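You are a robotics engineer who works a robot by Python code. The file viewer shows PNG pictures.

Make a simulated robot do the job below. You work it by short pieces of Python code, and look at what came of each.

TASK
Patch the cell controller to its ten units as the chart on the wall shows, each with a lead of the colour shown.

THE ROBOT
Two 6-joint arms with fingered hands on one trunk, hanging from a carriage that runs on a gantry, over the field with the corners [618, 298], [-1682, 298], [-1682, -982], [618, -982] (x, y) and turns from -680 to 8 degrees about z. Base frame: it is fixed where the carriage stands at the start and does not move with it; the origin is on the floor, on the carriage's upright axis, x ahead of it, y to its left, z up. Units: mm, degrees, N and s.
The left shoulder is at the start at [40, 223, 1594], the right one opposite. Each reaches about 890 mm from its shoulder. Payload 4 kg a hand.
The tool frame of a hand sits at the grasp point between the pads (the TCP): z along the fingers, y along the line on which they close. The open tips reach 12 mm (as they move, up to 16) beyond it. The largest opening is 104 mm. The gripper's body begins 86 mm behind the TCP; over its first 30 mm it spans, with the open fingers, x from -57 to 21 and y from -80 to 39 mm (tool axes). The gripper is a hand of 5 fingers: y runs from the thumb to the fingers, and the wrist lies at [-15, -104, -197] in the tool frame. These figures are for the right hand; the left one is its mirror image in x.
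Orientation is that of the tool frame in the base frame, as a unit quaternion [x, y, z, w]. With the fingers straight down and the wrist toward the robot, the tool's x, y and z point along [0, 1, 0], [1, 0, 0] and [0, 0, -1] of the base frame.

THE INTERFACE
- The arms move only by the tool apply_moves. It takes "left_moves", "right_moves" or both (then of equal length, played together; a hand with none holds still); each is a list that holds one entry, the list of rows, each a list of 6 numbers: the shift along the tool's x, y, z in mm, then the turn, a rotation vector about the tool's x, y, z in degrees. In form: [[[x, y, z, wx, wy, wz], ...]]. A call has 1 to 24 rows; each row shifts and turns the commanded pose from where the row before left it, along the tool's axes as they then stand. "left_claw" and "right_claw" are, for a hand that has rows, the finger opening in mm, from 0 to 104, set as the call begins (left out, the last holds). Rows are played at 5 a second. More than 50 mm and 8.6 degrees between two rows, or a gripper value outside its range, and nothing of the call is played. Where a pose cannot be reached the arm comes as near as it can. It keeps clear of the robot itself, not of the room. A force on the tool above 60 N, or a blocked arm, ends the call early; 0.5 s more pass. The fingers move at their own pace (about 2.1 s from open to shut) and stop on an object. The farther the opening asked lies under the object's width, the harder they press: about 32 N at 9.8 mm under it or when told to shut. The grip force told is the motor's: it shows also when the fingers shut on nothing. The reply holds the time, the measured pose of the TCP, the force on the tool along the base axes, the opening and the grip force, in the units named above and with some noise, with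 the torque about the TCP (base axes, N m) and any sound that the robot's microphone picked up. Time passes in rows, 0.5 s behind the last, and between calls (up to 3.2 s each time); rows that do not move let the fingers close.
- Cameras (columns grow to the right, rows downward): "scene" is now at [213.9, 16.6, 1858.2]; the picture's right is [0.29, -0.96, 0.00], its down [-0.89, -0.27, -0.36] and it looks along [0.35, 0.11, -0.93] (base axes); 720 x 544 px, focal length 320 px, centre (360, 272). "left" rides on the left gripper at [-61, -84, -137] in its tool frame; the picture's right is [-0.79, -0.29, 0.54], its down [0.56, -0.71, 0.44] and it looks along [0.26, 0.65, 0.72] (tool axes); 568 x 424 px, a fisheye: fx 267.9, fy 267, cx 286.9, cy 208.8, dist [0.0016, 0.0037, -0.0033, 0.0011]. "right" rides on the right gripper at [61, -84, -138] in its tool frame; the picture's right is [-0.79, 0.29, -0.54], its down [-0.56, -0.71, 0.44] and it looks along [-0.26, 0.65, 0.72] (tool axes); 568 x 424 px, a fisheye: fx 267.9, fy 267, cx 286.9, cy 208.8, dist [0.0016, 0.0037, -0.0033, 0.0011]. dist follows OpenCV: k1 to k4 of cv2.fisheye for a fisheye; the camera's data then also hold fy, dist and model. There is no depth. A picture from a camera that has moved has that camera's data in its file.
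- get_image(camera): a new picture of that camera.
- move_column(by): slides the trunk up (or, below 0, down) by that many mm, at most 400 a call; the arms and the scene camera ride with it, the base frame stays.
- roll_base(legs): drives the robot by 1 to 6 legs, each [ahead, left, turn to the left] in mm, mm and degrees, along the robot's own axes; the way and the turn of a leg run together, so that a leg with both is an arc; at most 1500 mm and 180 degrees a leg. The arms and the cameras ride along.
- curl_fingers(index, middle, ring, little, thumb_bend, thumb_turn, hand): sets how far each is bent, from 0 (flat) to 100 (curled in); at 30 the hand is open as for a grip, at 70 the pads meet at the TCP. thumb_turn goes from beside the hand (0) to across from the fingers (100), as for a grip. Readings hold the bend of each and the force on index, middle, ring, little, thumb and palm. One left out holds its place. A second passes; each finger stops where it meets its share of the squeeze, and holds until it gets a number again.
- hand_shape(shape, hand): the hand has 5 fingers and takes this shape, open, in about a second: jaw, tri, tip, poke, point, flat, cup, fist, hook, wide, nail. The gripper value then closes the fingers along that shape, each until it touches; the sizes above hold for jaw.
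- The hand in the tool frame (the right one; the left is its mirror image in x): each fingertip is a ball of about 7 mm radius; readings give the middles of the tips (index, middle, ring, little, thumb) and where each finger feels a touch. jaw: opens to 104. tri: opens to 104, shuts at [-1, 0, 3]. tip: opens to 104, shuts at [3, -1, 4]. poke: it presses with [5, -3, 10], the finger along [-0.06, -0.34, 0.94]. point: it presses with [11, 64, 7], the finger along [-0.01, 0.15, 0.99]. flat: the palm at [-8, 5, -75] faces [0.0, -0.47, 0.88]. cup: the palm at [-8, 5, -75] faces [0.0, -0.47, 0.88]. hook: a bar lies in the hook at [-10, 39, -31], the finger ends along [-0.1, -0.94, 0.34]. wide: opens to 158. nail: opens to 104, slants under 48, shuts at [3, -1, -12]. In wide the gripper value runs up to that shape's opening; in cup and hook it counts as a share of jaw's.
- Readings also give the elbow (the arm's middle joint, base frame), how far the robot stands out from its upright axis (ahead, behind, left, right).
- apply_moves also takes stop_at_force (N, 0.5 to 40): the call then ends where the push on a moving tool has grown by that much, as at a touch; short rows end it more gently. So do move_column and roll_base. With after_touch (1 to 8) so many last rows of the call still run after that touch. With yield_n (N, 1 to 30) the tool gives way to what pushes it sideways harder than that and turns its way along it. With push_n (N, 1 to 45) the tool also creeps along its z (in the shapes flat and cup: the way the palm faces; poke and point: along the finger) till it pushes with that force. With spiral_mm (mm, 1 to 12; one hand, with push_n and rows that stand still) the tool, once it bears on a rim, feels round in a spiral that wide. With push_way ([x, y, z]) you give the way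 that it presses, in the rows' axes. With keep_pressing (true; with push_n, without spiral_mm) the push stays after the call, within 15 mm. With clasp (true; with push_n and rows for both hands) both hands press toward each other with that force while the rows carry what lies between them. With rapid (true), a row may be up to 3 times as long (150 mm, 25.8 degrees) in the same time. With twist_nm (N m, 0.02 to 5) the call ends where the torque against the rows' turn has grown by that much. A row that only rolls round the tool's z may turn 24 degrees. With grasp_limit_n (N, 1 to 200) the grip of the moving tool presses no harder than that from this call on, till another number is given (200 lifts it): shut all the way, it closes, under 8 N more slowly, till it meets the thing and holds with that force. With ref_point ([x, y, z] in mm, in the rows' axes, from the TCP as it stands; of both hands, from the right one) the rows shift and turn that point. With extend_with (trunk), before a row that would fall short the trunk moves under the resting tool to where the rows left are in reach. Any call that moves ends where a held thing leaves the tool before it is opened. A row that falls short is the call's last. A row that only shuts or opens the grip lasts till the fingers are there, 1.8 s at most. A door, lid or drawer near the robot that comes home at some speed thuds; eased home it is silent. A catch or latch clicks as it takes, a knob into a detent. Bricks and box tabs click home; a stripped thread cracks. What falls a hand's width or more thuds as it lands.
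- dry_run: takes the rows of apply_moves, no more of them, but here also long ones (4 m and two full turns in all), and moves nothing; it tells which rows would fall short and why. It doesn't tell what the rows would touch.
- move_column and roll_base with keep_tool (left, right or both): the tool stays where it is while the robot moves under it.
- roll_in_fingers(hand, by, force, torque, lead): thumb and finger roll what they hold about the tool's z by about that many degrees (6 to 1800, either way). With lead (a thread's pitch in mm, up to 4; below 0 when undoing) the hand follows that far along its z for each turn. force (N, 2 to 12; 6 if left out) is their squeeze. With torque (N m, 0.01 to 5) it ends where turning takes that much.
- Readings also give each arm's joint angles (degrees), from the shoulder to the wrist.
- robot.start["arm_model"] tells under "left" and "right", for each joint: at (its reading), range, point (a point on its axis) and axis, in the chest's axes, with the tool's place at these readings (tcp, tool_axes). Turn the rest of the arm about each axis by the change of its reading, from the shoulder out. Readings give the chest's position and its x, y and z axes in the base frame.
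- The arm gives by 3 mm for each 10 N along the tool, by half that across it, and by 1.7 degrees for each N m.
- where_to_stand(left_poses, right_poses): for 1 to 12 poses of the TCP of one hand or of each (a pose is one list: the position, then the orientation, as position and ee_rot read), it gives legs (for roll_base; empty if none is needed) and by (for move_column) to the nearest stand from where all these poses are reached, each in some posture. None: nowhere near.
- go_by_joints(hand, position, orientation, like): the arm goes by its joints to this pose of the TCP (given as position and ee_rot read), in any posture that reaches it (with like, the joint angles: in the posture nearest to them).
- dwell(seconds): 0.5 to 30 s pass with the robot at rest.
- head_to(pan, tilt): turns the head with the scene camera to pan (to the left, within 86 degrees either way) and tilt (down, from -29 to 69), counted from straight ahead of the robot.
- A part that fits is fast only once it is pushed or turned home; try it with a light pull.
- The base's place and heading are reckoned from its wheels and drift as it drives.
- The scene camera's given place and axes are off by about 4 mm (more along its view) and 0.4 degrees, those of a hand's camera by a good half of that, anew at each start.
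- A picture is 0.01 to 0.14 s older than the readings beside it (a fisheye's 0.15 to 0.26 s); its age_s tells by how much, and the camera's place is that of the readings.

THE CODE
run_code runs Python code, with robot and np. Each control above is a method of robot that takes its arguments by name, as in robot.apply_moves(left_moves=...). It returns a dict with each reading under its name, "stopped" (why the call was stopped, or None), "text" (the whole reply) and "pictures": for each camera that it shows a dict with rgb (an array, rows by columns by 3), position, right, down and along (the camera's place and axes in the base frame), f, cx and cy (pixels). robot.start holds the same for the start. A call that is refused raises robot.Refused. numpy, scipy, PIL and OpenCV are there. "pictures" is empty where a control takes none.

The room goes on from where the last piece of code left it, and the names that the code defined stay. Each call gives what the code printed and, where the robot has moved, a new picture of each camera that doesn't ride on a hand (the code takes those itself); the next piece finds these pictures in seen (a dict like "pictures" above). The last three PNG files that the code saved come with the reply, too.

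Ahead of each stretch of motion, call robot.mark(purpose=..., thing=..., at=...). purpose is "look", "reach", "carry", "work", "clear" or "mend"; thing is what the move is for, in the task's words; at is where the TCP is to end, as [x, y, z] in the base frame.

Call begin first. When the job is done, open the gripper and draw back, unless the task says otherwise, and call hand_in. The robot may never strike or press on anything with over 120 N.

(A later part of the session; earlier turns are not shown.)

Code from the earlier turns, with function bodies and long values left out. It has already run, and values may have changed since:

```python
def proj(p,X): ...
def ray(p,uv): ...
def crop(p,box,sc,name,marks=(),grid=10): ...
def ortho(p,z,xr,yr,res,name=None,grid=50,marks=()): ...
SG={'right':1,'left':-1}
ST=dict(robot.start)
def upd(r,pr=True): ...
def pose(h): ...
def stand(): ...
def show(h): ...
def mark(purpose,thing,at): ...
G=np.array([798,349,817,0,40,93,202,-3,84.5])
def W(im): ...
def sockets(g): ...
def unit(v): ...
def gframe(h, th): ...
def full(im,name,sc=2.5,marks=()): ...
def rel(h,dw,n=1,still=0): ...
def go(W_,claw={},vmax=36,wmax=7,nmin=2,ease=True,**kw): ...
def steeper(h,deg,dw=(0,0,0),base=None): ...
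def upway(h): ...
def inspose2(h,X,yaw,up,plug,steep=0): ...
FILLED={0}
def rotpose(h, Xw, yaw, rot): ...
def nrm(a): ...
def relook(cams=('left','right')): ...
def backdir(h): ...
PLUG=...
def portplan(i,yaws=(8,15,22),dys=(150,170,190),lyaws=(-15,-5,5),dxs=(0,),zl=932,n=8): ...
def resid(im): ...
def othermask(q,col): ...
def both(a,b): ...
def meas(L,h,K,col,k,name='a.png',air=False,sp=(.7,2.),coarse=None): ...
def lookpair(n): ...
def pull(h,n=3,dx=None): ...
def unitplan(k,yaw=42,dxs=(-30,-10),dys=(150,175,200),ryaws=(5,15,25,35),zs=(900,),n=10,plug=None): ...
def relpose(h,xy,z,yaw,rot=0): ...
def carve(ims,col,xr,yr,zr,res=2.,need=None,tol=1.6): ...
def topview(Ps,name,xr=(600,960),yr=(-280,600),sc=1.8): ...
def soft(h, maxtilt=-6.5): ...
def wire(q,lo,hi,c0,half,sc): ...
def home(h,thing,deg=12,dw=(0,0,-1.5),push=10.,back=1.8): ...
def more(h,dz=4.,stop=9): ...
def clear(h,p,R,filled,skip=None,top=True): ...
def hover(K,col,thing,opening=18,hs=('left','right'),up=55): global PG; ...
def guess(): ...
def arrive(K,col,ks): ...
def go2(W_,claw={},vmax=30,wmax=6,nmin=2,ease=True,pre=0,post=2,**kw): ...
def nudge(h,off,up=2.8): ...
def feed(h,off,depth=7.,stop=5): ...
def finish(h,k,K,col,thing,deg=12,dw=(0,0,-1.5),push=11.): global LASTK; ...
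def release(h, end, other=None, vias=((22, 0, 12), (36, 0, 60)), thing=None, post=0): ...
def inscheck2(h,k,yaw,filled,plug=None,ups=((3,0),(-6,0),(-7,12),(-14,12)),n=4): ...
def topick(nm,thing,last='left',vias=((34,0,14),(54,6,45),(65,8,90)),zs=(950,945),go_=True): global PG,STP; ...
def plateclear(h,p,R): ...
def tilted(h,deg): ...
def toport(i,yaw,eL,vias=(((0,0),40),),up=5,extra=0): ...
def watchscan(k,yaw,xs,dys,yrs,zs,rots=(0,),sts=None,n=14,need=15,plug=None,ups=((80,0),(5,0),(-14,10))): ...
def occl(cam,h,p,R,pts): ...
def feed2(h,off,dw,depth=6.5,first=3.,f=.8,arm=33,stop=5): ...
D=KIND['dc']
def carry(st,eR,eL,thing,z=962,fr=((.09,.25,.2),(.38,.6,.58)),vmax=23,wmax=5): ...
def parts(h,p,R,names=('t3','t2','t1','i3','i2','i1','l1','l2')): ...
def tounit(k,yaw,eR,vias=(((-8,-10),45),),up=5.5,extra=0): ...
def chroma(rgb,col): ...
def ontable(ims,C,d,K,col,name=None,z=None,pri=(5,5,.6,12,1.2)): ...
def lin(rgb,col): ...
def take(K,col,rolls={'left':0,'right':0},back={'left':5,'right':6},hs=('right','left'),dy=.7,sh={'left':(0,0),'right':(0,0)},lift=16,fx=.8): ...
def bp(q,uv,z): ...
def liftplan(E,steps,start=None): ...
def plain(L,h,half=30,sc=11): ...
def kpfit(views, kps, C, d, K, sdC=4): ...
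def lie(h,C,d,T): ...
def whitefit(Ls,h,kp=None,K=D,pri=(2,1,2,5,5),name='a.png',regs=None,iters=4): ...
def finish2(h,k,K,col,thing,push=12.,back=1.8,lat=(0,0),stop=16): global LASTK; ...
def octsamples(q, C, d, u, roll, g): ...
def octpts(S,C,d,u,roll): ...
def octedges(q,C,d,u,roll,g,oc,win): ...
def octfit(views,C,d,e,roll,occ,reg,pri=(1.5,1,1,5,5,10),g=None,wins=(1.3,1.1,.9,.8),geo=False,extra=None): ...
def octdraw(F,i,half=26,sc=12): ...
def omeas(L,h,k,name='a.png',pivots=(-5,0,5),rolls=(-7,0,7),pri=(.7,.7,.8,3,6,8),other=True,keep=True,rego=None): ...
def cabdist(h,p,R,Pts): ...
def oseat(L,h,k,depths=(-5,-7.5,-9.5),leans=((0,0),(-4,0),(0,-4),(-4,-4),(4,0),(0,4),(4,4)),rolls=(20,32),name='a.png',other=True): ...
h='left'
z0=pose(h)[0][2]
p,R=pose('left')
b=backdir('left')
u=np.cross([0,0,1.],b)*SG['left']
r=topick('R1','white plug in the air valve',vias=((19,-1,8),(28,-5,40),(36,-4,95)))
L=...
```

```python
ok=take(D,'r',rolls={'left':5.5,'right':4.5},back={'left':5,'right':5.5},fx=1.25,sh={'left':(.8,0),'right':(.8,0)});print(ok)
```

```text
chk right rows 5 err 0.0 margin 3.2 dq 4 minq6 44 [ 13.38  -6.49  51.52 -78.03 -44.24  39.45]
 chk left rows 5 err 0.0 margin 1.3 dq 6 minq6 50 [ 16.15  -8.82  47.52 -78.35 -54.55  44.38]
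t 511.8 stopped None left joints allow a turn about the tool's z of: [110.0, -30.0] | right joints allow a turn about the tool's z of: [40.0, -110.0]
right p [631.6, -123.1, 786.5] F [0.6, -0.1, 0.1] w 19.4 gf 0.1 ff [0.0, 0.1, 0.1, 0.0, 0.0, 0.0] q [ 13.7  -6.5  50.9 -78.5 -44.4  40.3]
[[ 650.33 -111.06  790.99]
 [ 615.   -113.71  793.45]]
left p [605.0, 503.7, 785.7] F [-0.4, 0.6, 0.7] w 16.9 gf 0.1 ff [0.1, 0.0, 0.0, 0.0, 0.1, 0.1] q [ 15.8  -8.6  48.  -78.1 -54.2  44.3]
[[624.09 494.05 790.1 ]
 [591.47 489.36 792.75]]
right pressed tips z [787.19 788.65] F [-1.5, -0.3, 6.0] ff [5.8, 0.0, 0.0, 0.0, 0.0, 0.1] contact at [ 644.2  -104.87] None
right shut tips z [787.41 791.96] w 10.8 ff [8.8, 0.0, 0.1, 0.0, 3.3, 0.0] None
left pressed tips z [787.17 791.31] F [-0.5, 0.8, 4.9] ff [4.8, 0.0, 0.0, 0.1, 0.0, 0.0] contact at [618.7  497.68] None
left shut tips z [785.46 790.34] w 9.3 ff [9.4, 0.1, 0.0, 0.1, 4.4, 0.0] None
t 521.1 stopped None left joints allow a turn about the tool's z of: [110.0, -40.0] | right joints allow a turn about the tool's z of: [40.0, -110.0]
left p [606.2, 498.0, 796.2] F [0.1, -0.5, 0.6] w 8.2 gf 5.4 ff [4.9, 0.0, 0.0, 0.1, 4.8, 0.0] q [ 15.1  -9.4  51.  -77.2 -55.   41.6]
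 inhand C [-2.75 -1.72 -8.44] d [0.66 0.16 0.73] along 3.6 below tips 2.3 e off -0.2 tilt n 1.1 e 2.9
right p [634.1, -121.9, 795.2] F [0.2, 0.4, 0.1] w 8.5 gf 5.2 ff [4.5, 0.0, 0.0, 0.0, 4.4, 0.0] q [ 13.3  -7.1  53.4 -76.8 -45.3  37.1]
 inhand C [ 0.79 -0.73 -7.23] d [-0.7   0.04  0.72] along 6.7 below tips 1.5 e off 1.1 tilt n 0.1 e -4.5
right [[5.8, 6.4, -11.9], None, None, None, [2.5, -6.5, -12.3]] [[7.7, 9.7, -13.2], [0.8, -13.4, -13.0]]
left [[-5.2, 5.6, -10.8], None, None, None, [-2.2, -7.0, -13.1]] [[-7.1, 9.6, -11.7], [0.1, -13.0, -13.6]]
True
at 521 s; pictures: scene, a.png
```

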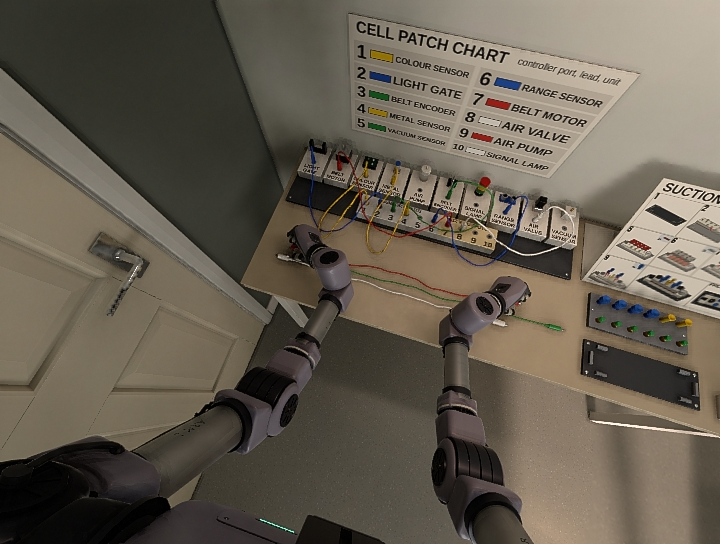

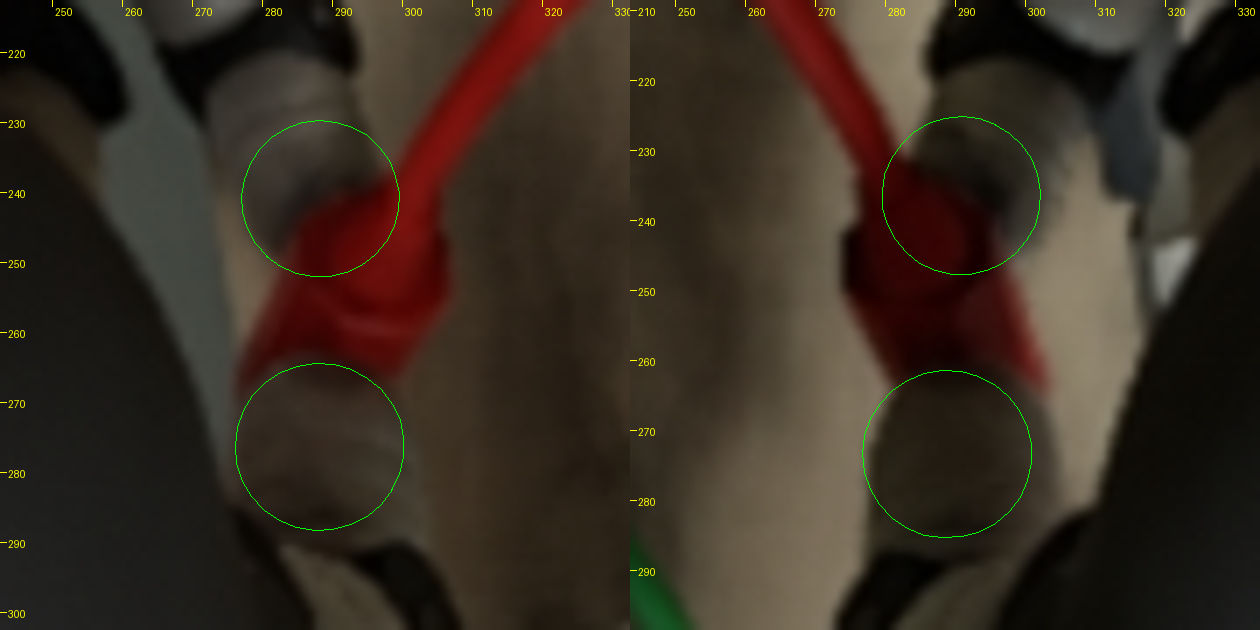

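```python
KK=D;guess();X=sockets(G);LH=L
st=(142,58,stand()[2],0)
eR=inspose2('right',X[8],6,7,PLUG['right']);eL=rotpose('left',(795,193,938),20,0)
ok=carry(st,eR,eL,'red lead to port 9');print(ok)
if ok: L=arrive(D,'r',(14,8));crop(L['scene']['p'],(220,130,560,350),4,'c.png',grid=20)
```

```text
chk right rows 22 err 0.0 margin 2.1 dq 9 minq6 45 [ 30.85 -11.18  71.78  26.21 -63.88  21.23]
 chk left rows 22 err 0.0 margin 0.5 dq 6 minq6 55 [ 22.08  -9.66  83.91   5.02 -57.99  45.4 ]
t 526.1 stopped None left joints allow a turn about the tool's z of: [110.0, -110.0] | right joints allow a turn about the tool's z of: [80.0, -60.0]
right p [734.0, 164.1, 952.7] F [-0.1, 0.9, -1.0] w 8.7 gf 5.6 ff [4.8, 0.1, 0.0, 0.0, 4.7, 0.1] q [ 30.9 -11.3  71.9  26.1 -63.7  21.5]
left p [733.9, 324.3, 948.4] F [0.0, 0.3, -0.7] w 8.2 gf 5.7 ff [4.9, 0.1, 0.1, 0.0, 4.9, 0.1] q [ 22.5  -9.6  83.2   4.9 -57.8  45.4]
t 528.0 stopped None 
stand [ 141.5    58.4  1354.1     0.05]
True
[(3, 10, 0.35, [-0.36, 0.23, 0.09]), (0, 4, 0.2, [0.34, -0.15, 0.03]), (3, 0, 0.6, [-0.03, -0.0, -0.01])]
left p [798.7, 189.7, 948.8] F [0.3, -0.4, 0.0] w 8.2 gf 4.8 ff [4.9, 0.0, 0.0, 0.1, 4.9, 0.0] q [ 22.5  -9.6  83.2   4.9 -57.8  45.4]
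left tip-socket [-87.93 -12.17 111.73] sd [0.31 0.31 0.33] lean [2.11 4.64] | along 5.2 below 2.5 tilt n -3.3 e 3.6 rms 0.65 [26, 35]
left tip-socket [-87.93 -12.11 111.69] sd [0.31 0.31 0.33] lean [2.1  4.71] | along 5.3 below 2.5 tilt n -3.4 e 3.6 rms 0.62 [25, 34]
right p [794.4, 28.6, 952.6] F [0.7, 0.5, 0.0] w 8.9 gf 5.8 ff [4.7, 0.2, 0.0, 0.0, 4.8, 0.0] q [ 31.  -11.2  71.8  26.2 -63.9  21.4]
right tip-socket [  2.22  -0.68 115.65] sd [0.22 0.28 0.24] lean [3.12 1.62] | along 2.9 below 0.9 tilt n -2.8 e 3.3 rms 0.75 [26, 32]
right tip-socket [  2.15  -0.69 115.54] sd [0.22 0.28 0.24] lean [2.97 1.56] | along 3.0 below 0.9 tilt n -2.9 e 3.1 rms 0.77 [26, 32]
at 529 s; pictures: scene, a.png, b.png, c.png
```

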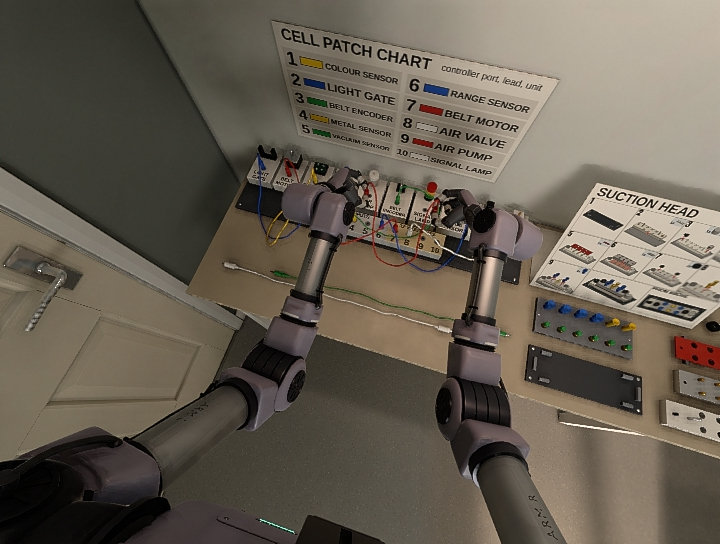

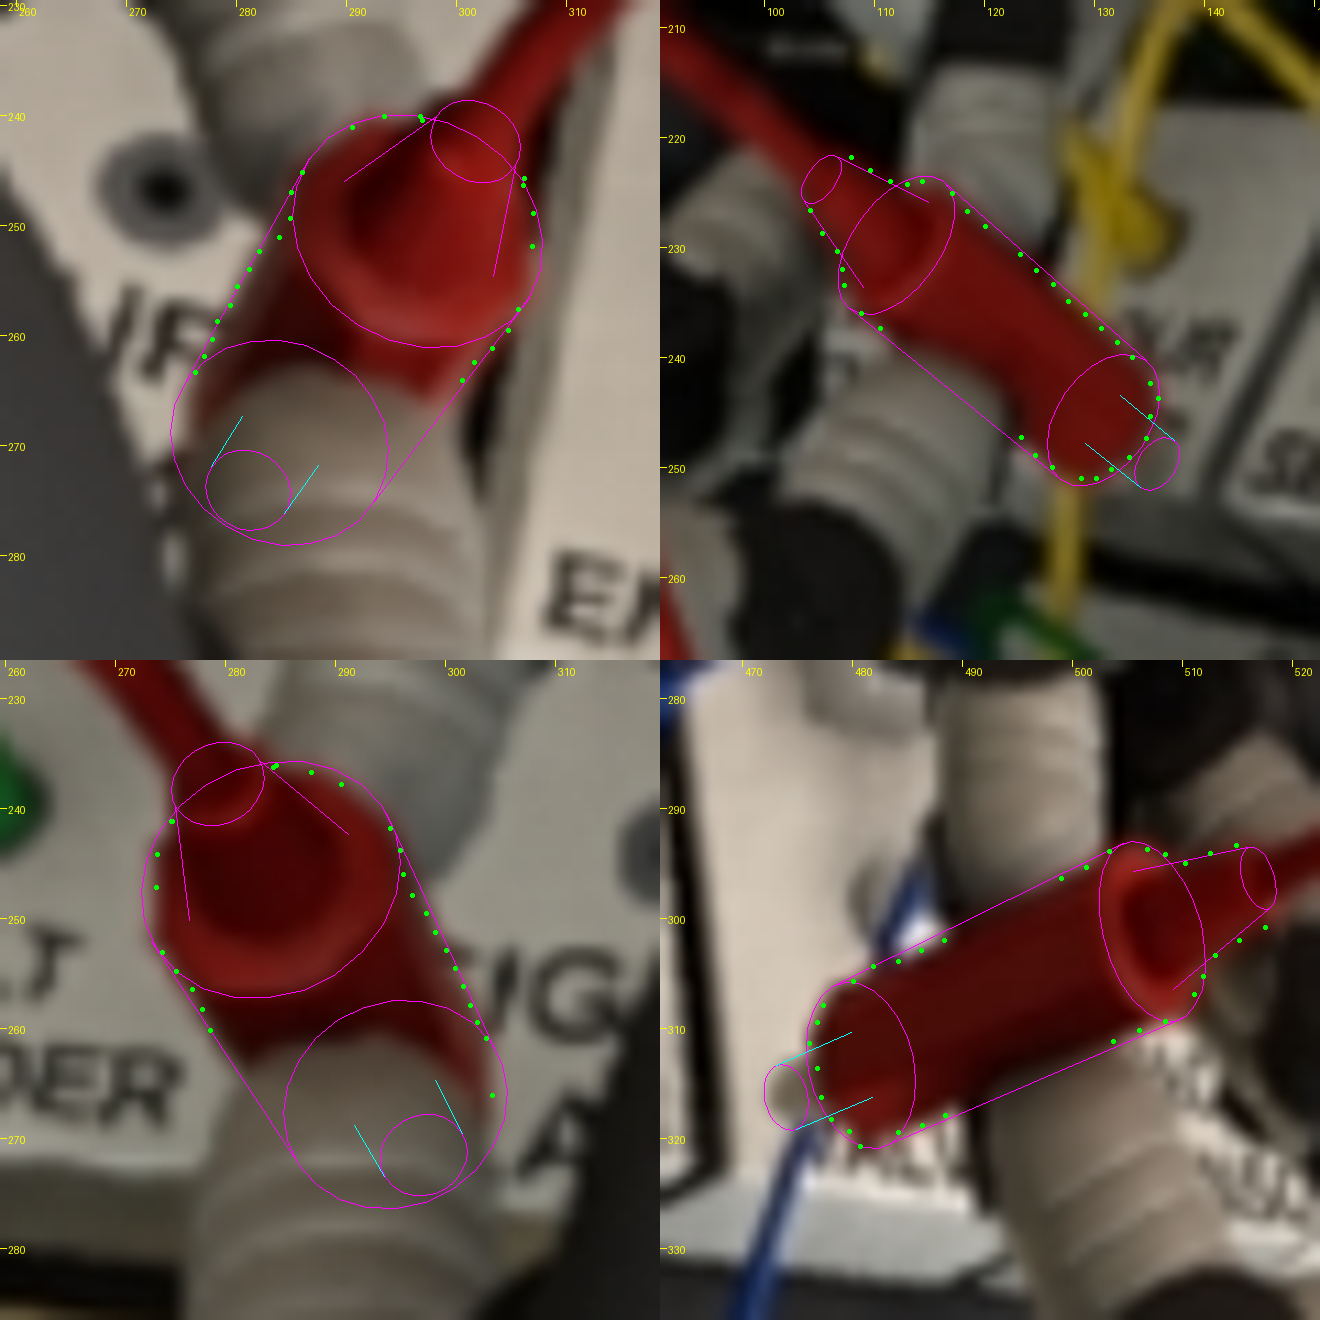

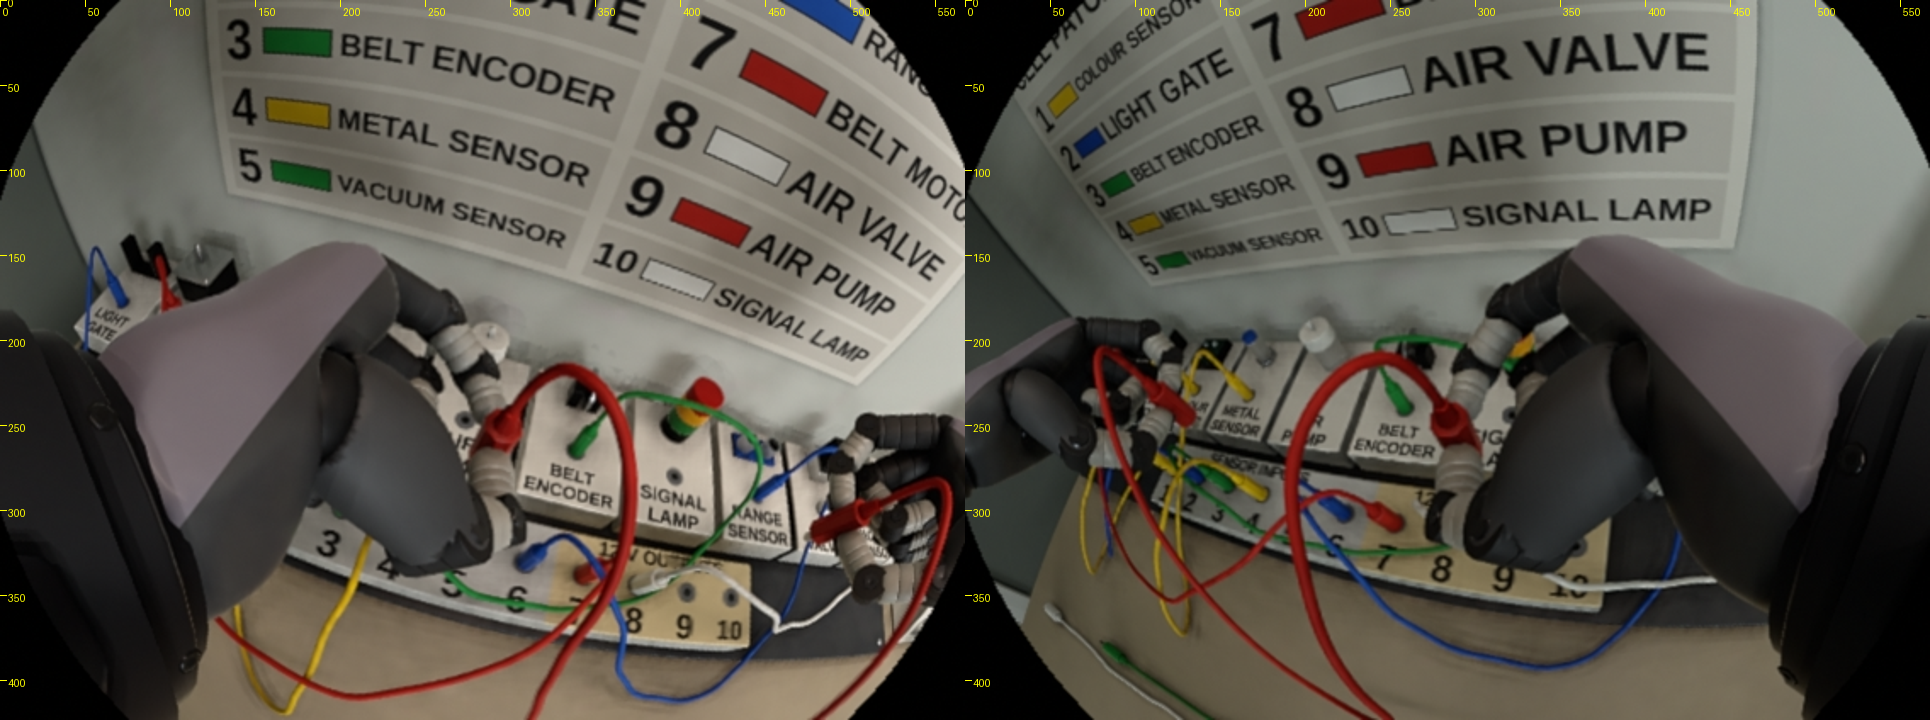

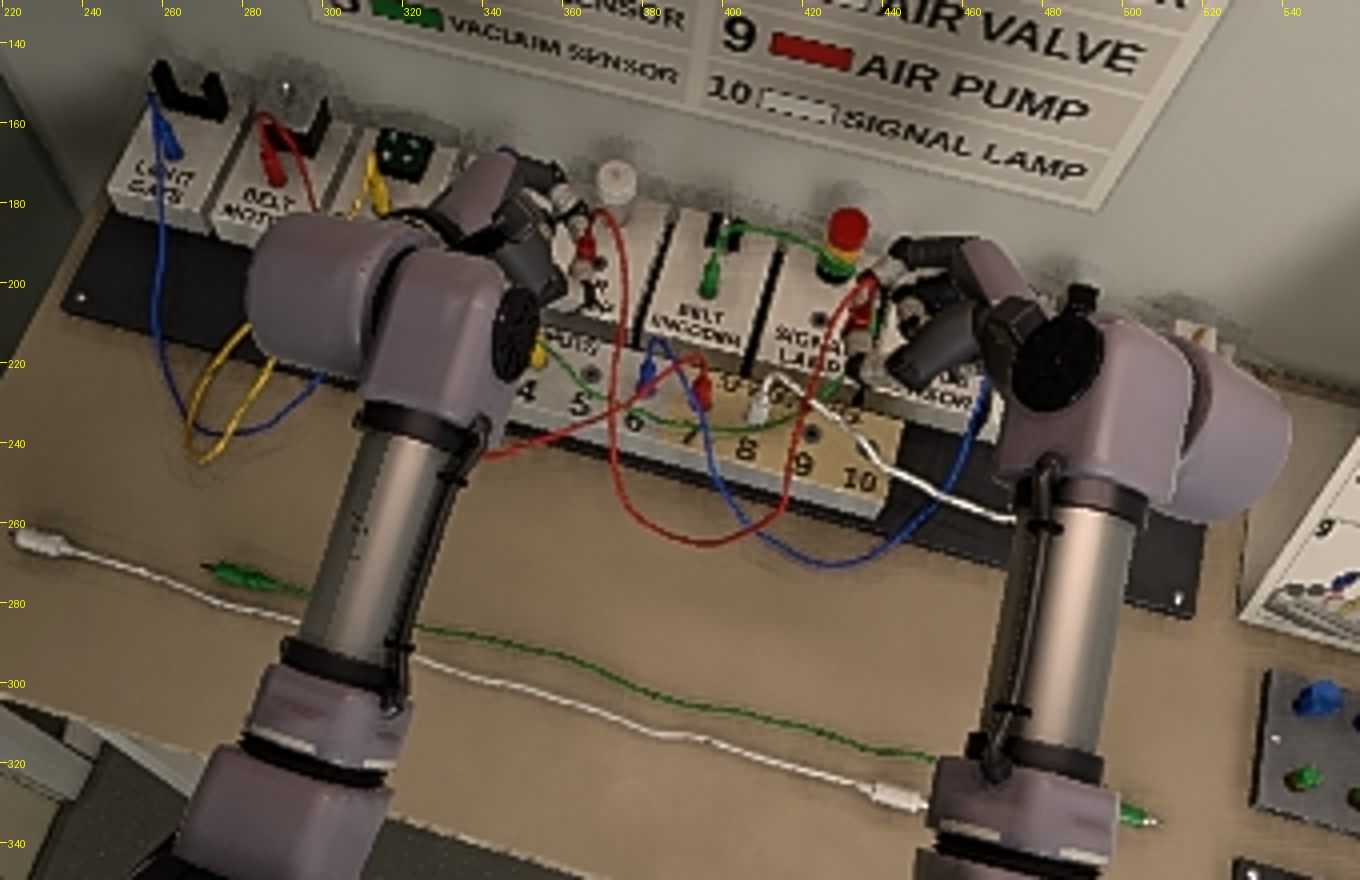

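```python
def pdist(U,poly):
    poly=np.array(poly,float);a=poly[:-1];b=poly[1:];v=b-a;t=np.clip(((U[:,None]-a)*v).sum(2)/(v*v).sum(1),0,1);return np.linalg.norm(U[:,None]-a-t[...,None]*v,axis=2).min(1)
def trace(im0,pts,others,zr=(785,930)):
    q=W(im0);out=[]
    for u in pts:
        r=ray(q,np.array(u,float));z=np.arange(*zr,1.);P=q['position']+r[None]*((z-q['position'][2])/r[2])[:,None]
        e=np.array([pdist(proj(W(im),P),pl_) for im,pl_ in others]);s=np.sqrt((np.minimum(e,6)**2).sum(0));j=s.argmin();ok=z[s<s[j]+1]
        print(np.round(P[j]),np.round(e[:,j],1),'z range',ok.min(),ok.max());out.append(P[j])
    return np.array(out)
WC=trace(LH['scene'],[(471,217.6),(480,225),(490,233),(496,240),(508,248),(526,255.4),(544,252.4)],
  [(L['left'],[(388,340),(400,336),(412,334),(435,344),(456,362),(458,370.6),(482,359),(500,346)]),(L['scene'],[(411,229),(413.8,224.3),(422.5,230),(432.5,238),(440,246),(455,253.8),(472.5,260),(490,260)])])
pl=tilted('right',1.5);parts('right',*inspose2('right',X[8],6,3,pl),names=('t3','t2','t1','i3','i2','m1','m2','m3','r2','r3','l1','l2','l3'))
for ex in(0,1.5): print(ex,inscheck2('right',8,6,FILLED,tilted('right',ex),((3,0),(-4,0),(-9.5,6)),5))
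```

```text
[787.  57. 896.] [0.2 0.7] z range 889.0 902.0
[798.  22. 858.] [0.3 1.3] z range 847.0 868.0
[761.   1. 891.] [0.  0.6] z range 887.0 897.0
[763. -25. 864.] [1.  0.3] z range 860.0 866.0
[775. -73. 822.] [0.1 0.3] z range 802.0 825.0
[ 790. -138.  785.] [1.9 0.3] z range 785.0 788.0
[ 812. -184.  789.] [0.5 4.1] z range 785.0 798.0
t3 [787.  22. 850.] [766.  20. 853.] r 9.0
t2 [766.  20. 853.] [758.  -6. 884.] r 11.0
t1 [758.  -6. 884.] [778. -31. 916.] r 15.0
i3 [807.  25. 850.] [825.  24. 851.] r 7.5
i2 [825.  24. 851.] [844.  12. 863.] r 8.5
m1 [818.  -2. 853.] [834. -30. 877.] r 9.5
m2 [799.  -2. 857.] [818.  -2. 853.] r 8.5
m3 [795. -13. 869.] [799.  -2. 857.] r 7.5
r2 [796. -19. 848.] [816. -19. 844.] r 8.5
r3 [793. -30. 861.] [796. -19. 848.] r 7.5
l1 [814. -36. 837.] [829. -63. 857.] r 9.5
l2 [794. -36. 842.] [814. -36. 837.] r 8.5
l3 [791. -47. 854.] [794. -36. 842.] r 7.5
0 [('ctrl', (-0.6, 'l1')), ('units', (15.5, 'i2')), ('plug7', (26.4, 'i3')), ('plug17', (39.9, 'r1')), ('plug6', (65.5, 'i3'))]
1.5 [('ctrl', (1.0, 'l1')), ('units', (15.6, 'i2')), ('plug7', (25.7, 'i3')), ('plug17', (40.1, 'r1')), ('plug6', (64.8, 'i3'))]
at 529 s; pictures: none, as the robot has not moved
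```

```python
mark('carry','red plug to port 9',inspose2('right',X[8],6,-4,tilted('right',2))[0])
r=toport(8,6,rotpose('left',(797,192,936),20,0),vias=(((23,1),72),((22,1),27)),up=5.5,extra=2)
L=relook();off,dw=meas(L,'right',D,'r',8)
crop(L['left']['p'],(340,240,520,420),7,'b.png',grid=20);full(L['right'],'c.png',2)
```

```text
clear right ('ctrl', (11.0, 'l1'), 9)
 clear left ('plug2', (58.4, 'l1'), 9)
 chk right rows 9 err 0.0 margin 4.5 dq 6 minq6 47 [ 36.24  -9.88  45.4   30.24 -47.84  11.4 ]
 chk left rows 9 err 0.0 margin 3.4 dq 1 minq6 53 [ 21.94  -9.42  79.43   5.54 -53.38  44.88]
t 531.0 stopped None left joints allow a turn about the tool's z of: [100.0, -100.0] | right joints allow a turn about the tool's z of: [50.0, -20.0]
right p [794.6, 27.6, 840.1] F [-0.4, 0.1, -0.2] w 7.9 gf 5.5 ff [5.4, 0.1, 0.0, 0.0, 5.4, 0.1] q [ 36.5  -9.9  44.7  30.4 -47.4  11.2]
[(3, 7, 0.33, [0.55, -0.43, 0.05]), (2, 7, 0.3, [-0.55, -0.13, -0.29])]
right tip-socket [2.26 0.12 4.56] sd [0.25 0.3  0.3 ] lean [ 1.24 -1.7 ] | along 2.9 below 0.9 tilt n -2.8 e 4.2 rms 0.62 [22, 26]
   by the in-air lie [1.69 0.07 4.38] | rear moved px [0.05 1.17] tips moved [0. 0. 0. 0. 0. 0.]
at 531 s; pictures: scene, a.png, b.png, c.png
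```

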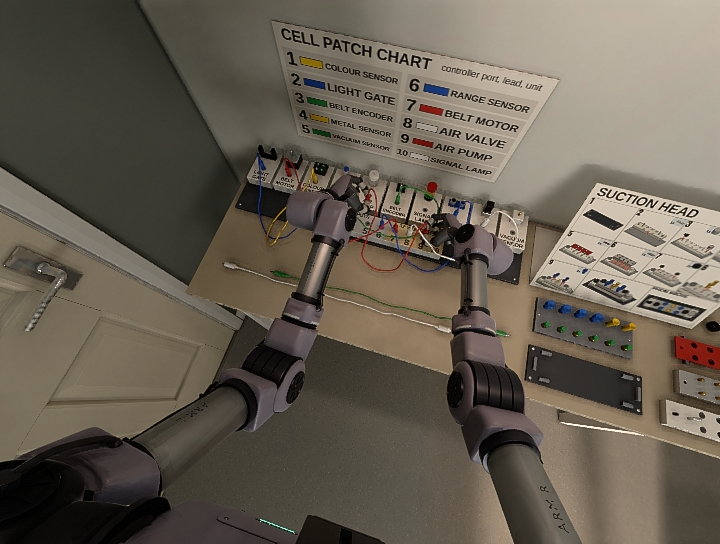

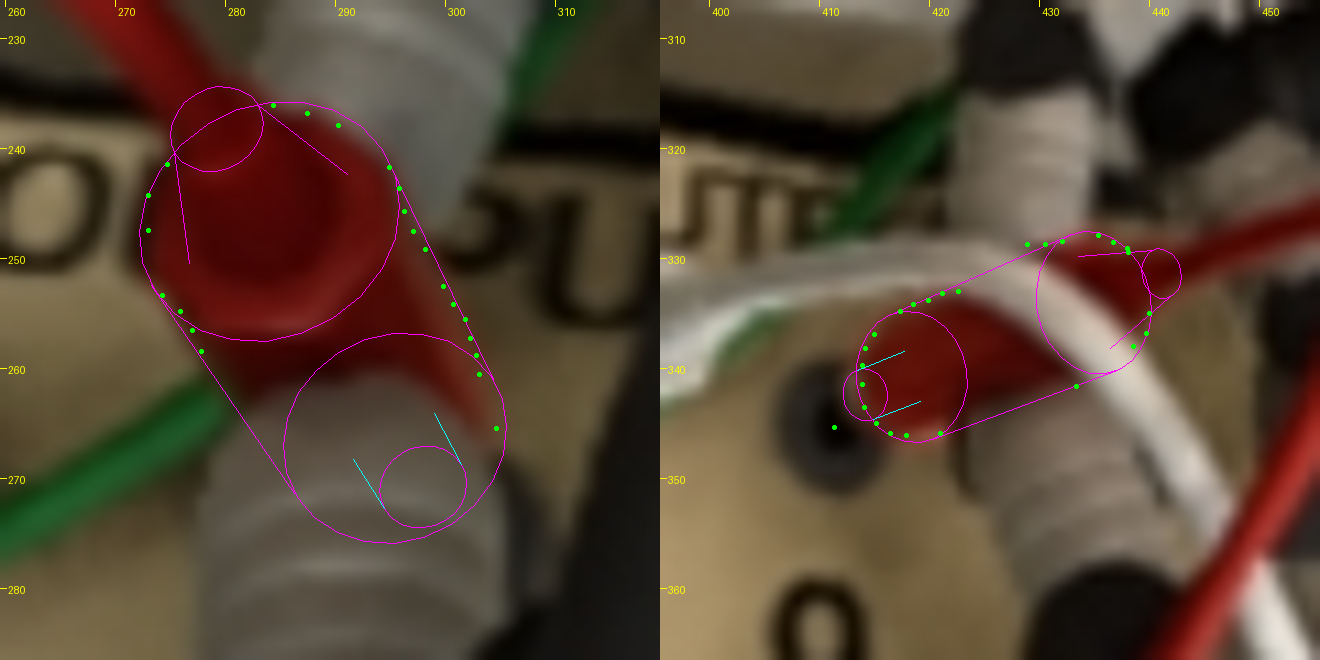

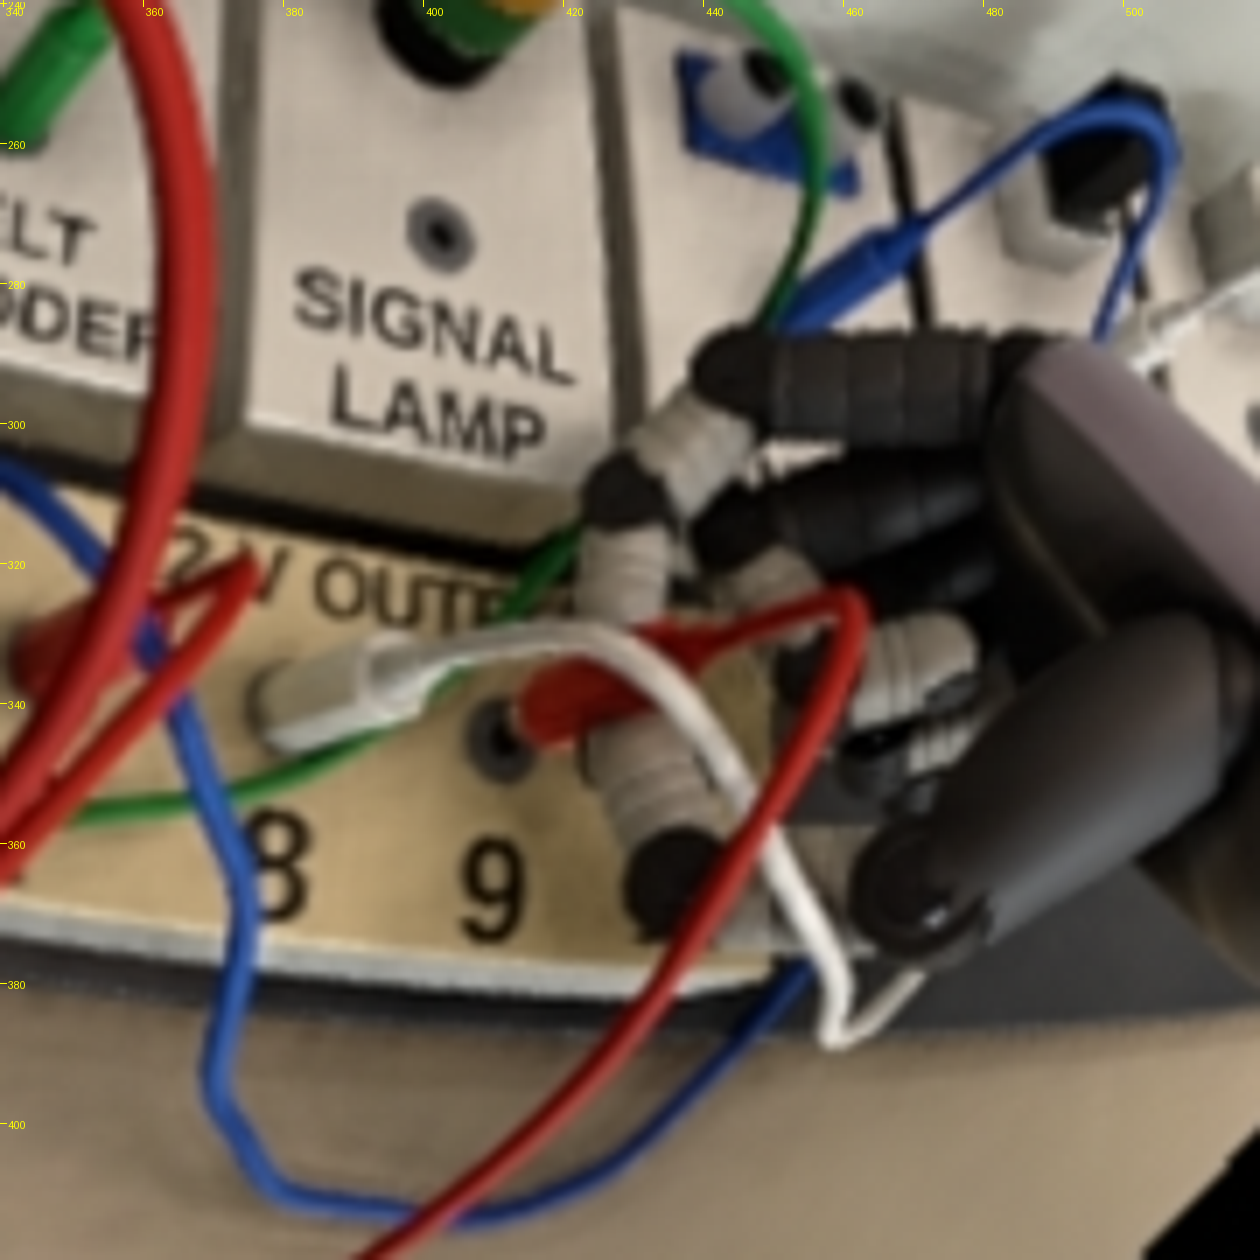

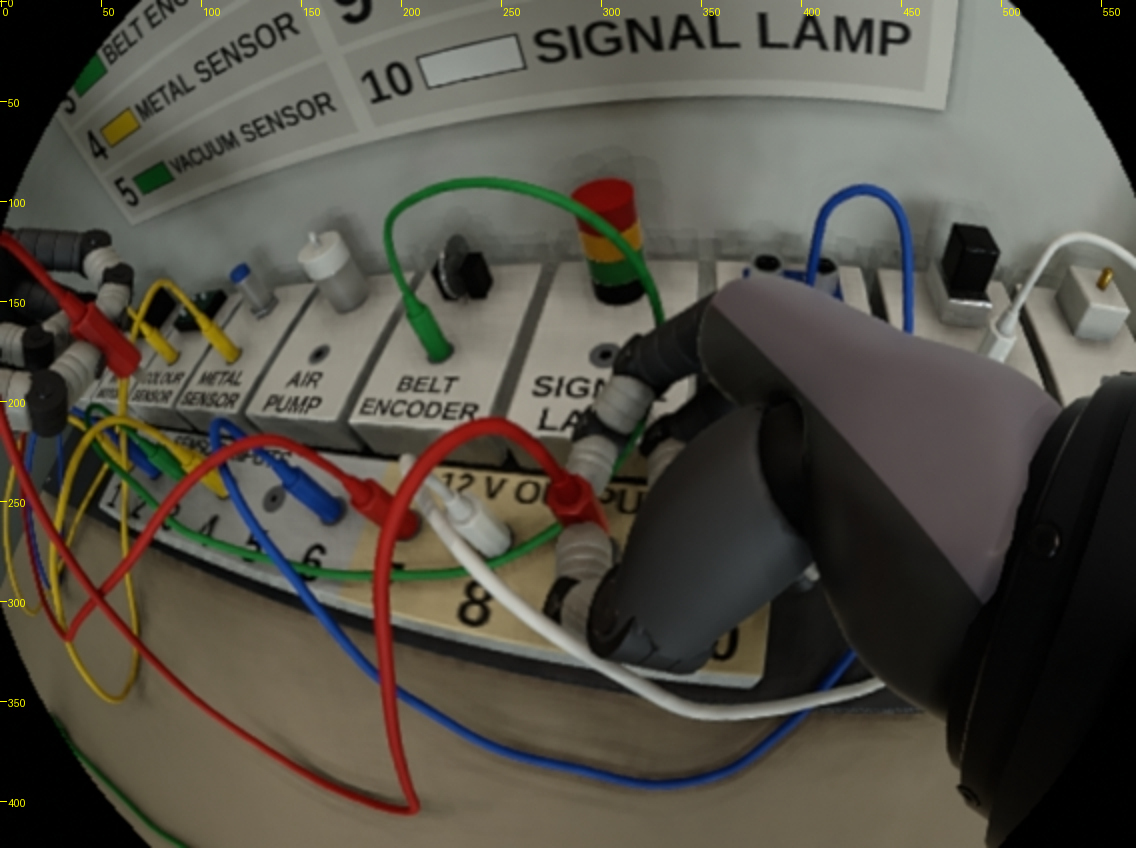

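```python
nudge('right',np.array([1.9,.1,4.5]),2.4)
L=relook();off,dw=meas(L,'right',D,'r',8)
```

```text
t 531.8 stopped None right joints allow a turn about the tool's z of: [50.0, -20.0]
right p [793.9, 29.6, 837.4] F [0.0, 0.8, -0.1] w 7.9 gf 5.6 ff [5.4, 0.1, 0.0, 0.1, 5.4, 0.0] q [ 36.3  -9.9  44.6  30.5 -47.2  11. ]
[(2, 6, 0.18, [0.32, -0.27, -0.0]), (2, 9, 0.3, [0.33, -0.0, 0.03])]
right tip-socket [0.37 0.74 2.32] sd [0.3  0.3  0.37] lean [ 1.37 -1.6 ] | along 3.5 below 1.1 tilt n -2.6 e 4.4 rms 0.67 [21, 26]
   by the in-air lie [-0.66  0.31  2.7 ] | rear moved px [-0.06  1.21] tips moved [0. 0. 0. 0. 0. 0.]
at 532 s; pictures: scene, a.png
```

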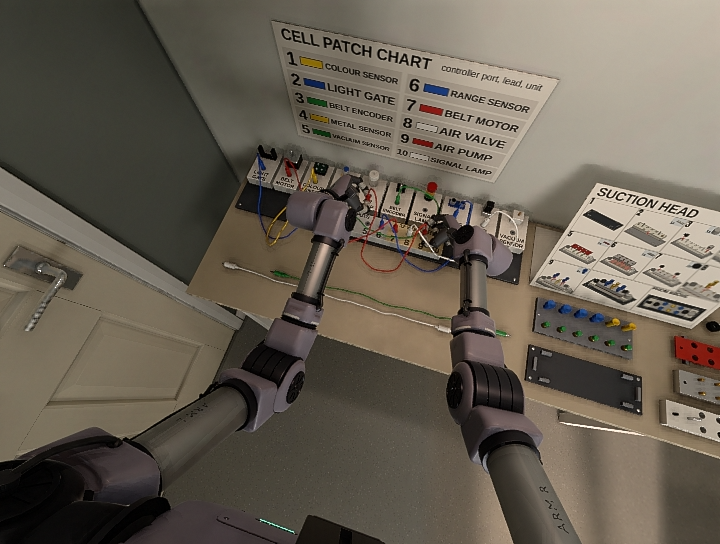

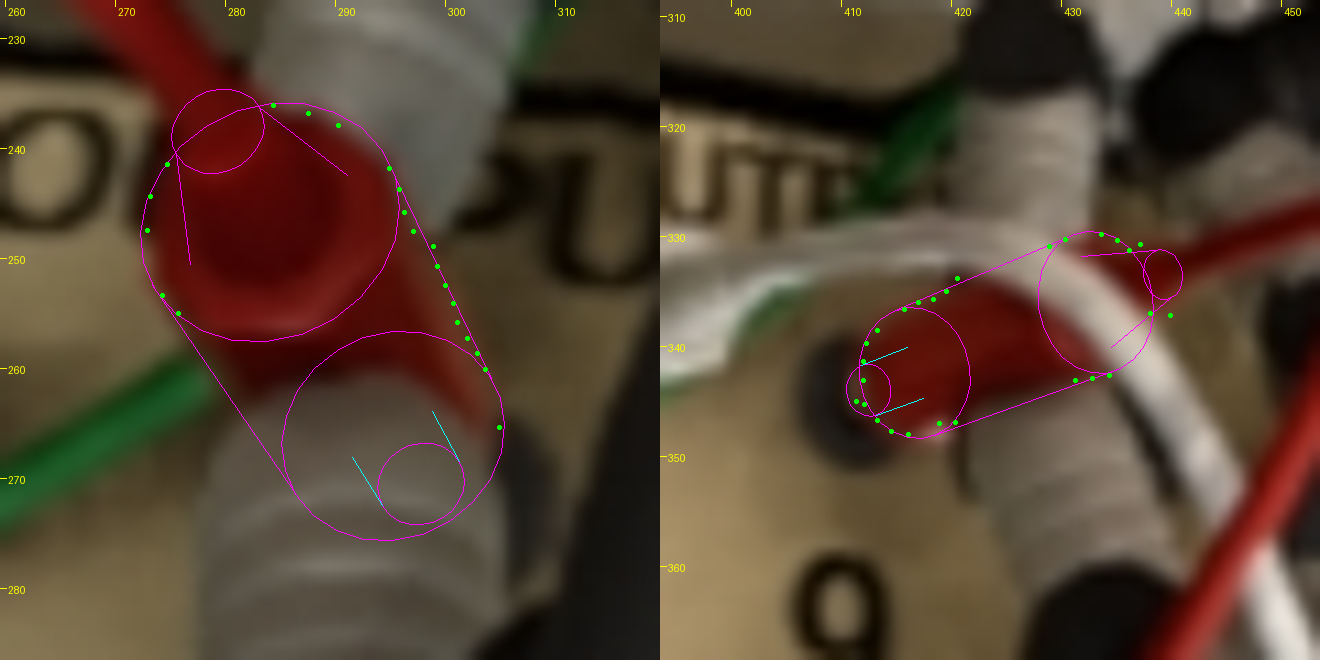

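```python
mark('work','red plug into port 9',pose('right')[0]+[0,0,-12])
r=feed('right',np.array([.2,.6,2.4]),depth=5.8)
L=relook();off,dw=meas(L,'right',D,'r',8,sp=(1.5,4))
```

```text
t 533.7 stopped None right joints allow a turn about the tool's z of: [50.0, -20.0]
right p [794.3, 28.1, 831.8] F [-1.3, -0.8, 4.3] w 7.9 gf 11.7 ff [9.8, 0.0, 0.0, 0.1, 11.1, 0.0] q [ 37.3  -9.6  41.8  31.9 -45.7   9.6]
went 5.6 of 8.2
[(2, 5, 0.22, [0.25, -0.28, -0.08]), (3, 6, 0.37, [0.15, -0.44, -0.32])]
right tip-socket [ 0.54 -0.6  -3.47] sd [0.35 0.35 0.44] lean [ 0.16 -0.41] | along 1.7 below 0.4 tilt n -1.4 e 3.2 rms 0.57 [23, 20]
   by the in-air lie [ 0.52 -1.03 -4.02] | rear moved px [ 0.92 -0.  ] tips moved [-1.1 -1.   1.6  0.   0.   0. ]
at 534 s; pictures: scene, a.png
```

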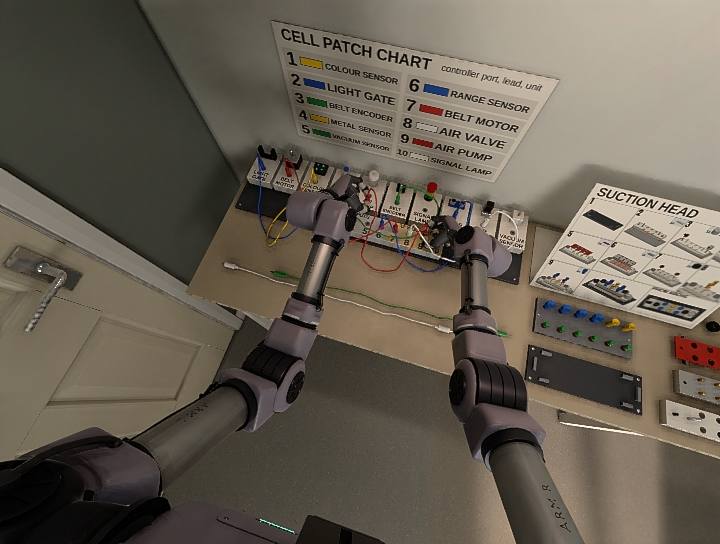

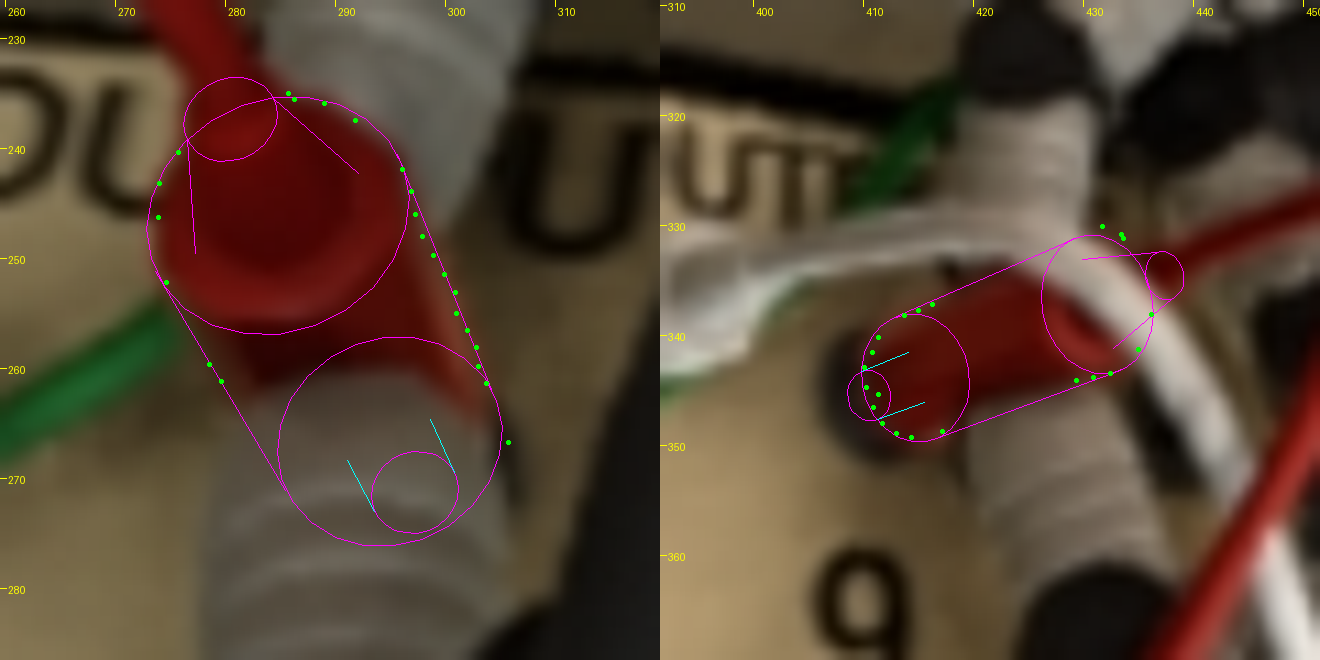

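```python
def home(h,thing,deg=12,dw=(0,0,-1.5),push=10.,back=1.8,grip=24):
    mark('work',thing,pose(h)[0]+[0,0,-9])
    r=go({h:[steeper(h,deg,dw)]},wmax=4,ease=False,claw={h:0},grasp_limit_n=grip);sn='snap' in r['text']
    show(h);z0=pose(h)[0][2];u=pose(h)[1]@gframe(h,46)[2];u[2]=0;u=unit(u);F=np.array(ST[h+'_force'])
    lat=np.clip(.12*F*[1,1,0],-.4,.4)
    r=upd(robot.apply_moves(**{h+'_moves':[rel(h,lat+np.array([0,0,-push*.4]),3)+rel(h,-back*u+.4*backdir(h)+np.array([0,0,-push*.6]),4)]},stop_at_force=16));sn|='snap' in r['text']
    show(h);print('went %.1f'%(z0-pose(h)[0][2]),'SNAP' if sn else 'no snap');return sn
p,R=steeper('right',7,(0,0,-1.2));print(clear('right',p+[0,0,-5.5],R,FILLED)[:3])
sn,L=finish('right',8,D,'r','red plug into port 9',7,(0,0,-1.2),11)
print(sn,FILLED)
```

```text
[('ctrl', (2.8, 'l1')), ('units', (14.9, 'i2')), ('plug7', (27.3, 'i3'))]
 chk right rows 2 err 0.0 margin 4.9 dq 6 minq6 46 [ 36.01 -12.05  44.31  19.92 -45.55  14.13]
t 534.5 stopped None right joints allow a turn about the tool's z of: [50.0, -20.0]
right p [794.2, 27.9, 832.2] F [-0.9, 2.2, 4.3] w 6.8 gf 24.5 ff [20.6, 0.0, 0.0, 0.1, 21.7, 0.1] q [ 35.9 -12.   44.6  20.4 -45.8  13.9]
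t 536.2 stopped None right joints allow a turn about the tool's z of: [40.0, -20.0] | heard: snap
right p [794.7, 27.5, 823.9] F [-4.7, 1.7, 16.3] w 8.4 gf 23.9 ff [22.2, 0.0, 0.0, 0.0, 27.5, 0.1] q [ 36.7 -11.7  42.1  21.6 -43.8  12.7]
went 8.3 SNAP
t 537.6 stopped None right joints allow a turn about the tool's z of: [50.0, -30.0]
right p [791.6, 26.6, 827.0] F [3.1, 2.0, -2.0] w 4.3 gf 13.1 ff [15.4, 0.1, 0.0, 0.0, 12.4, 0.0] q [ 35.4 -12.   45.1  20.3 -45.8  13.8]
pull: rose 3.1 mean [3.42, 1.58, -4.07]
[(2, 6, 0.24, [0.27, -0.29, -0.08]), (2, 10, 0.45, [-0.15, 0.72, -0.02])]
front face - socket [-0.1  -0.68 -0.32] lean [ 4.95 -1.76] rms 1.07 [40, 22]
True {0, 1, 2, 3, 5, 6, 7, 8, 10, 11, 12, 13, 15, 17, 18}
at 538 s; pictures: scene, a.png
```

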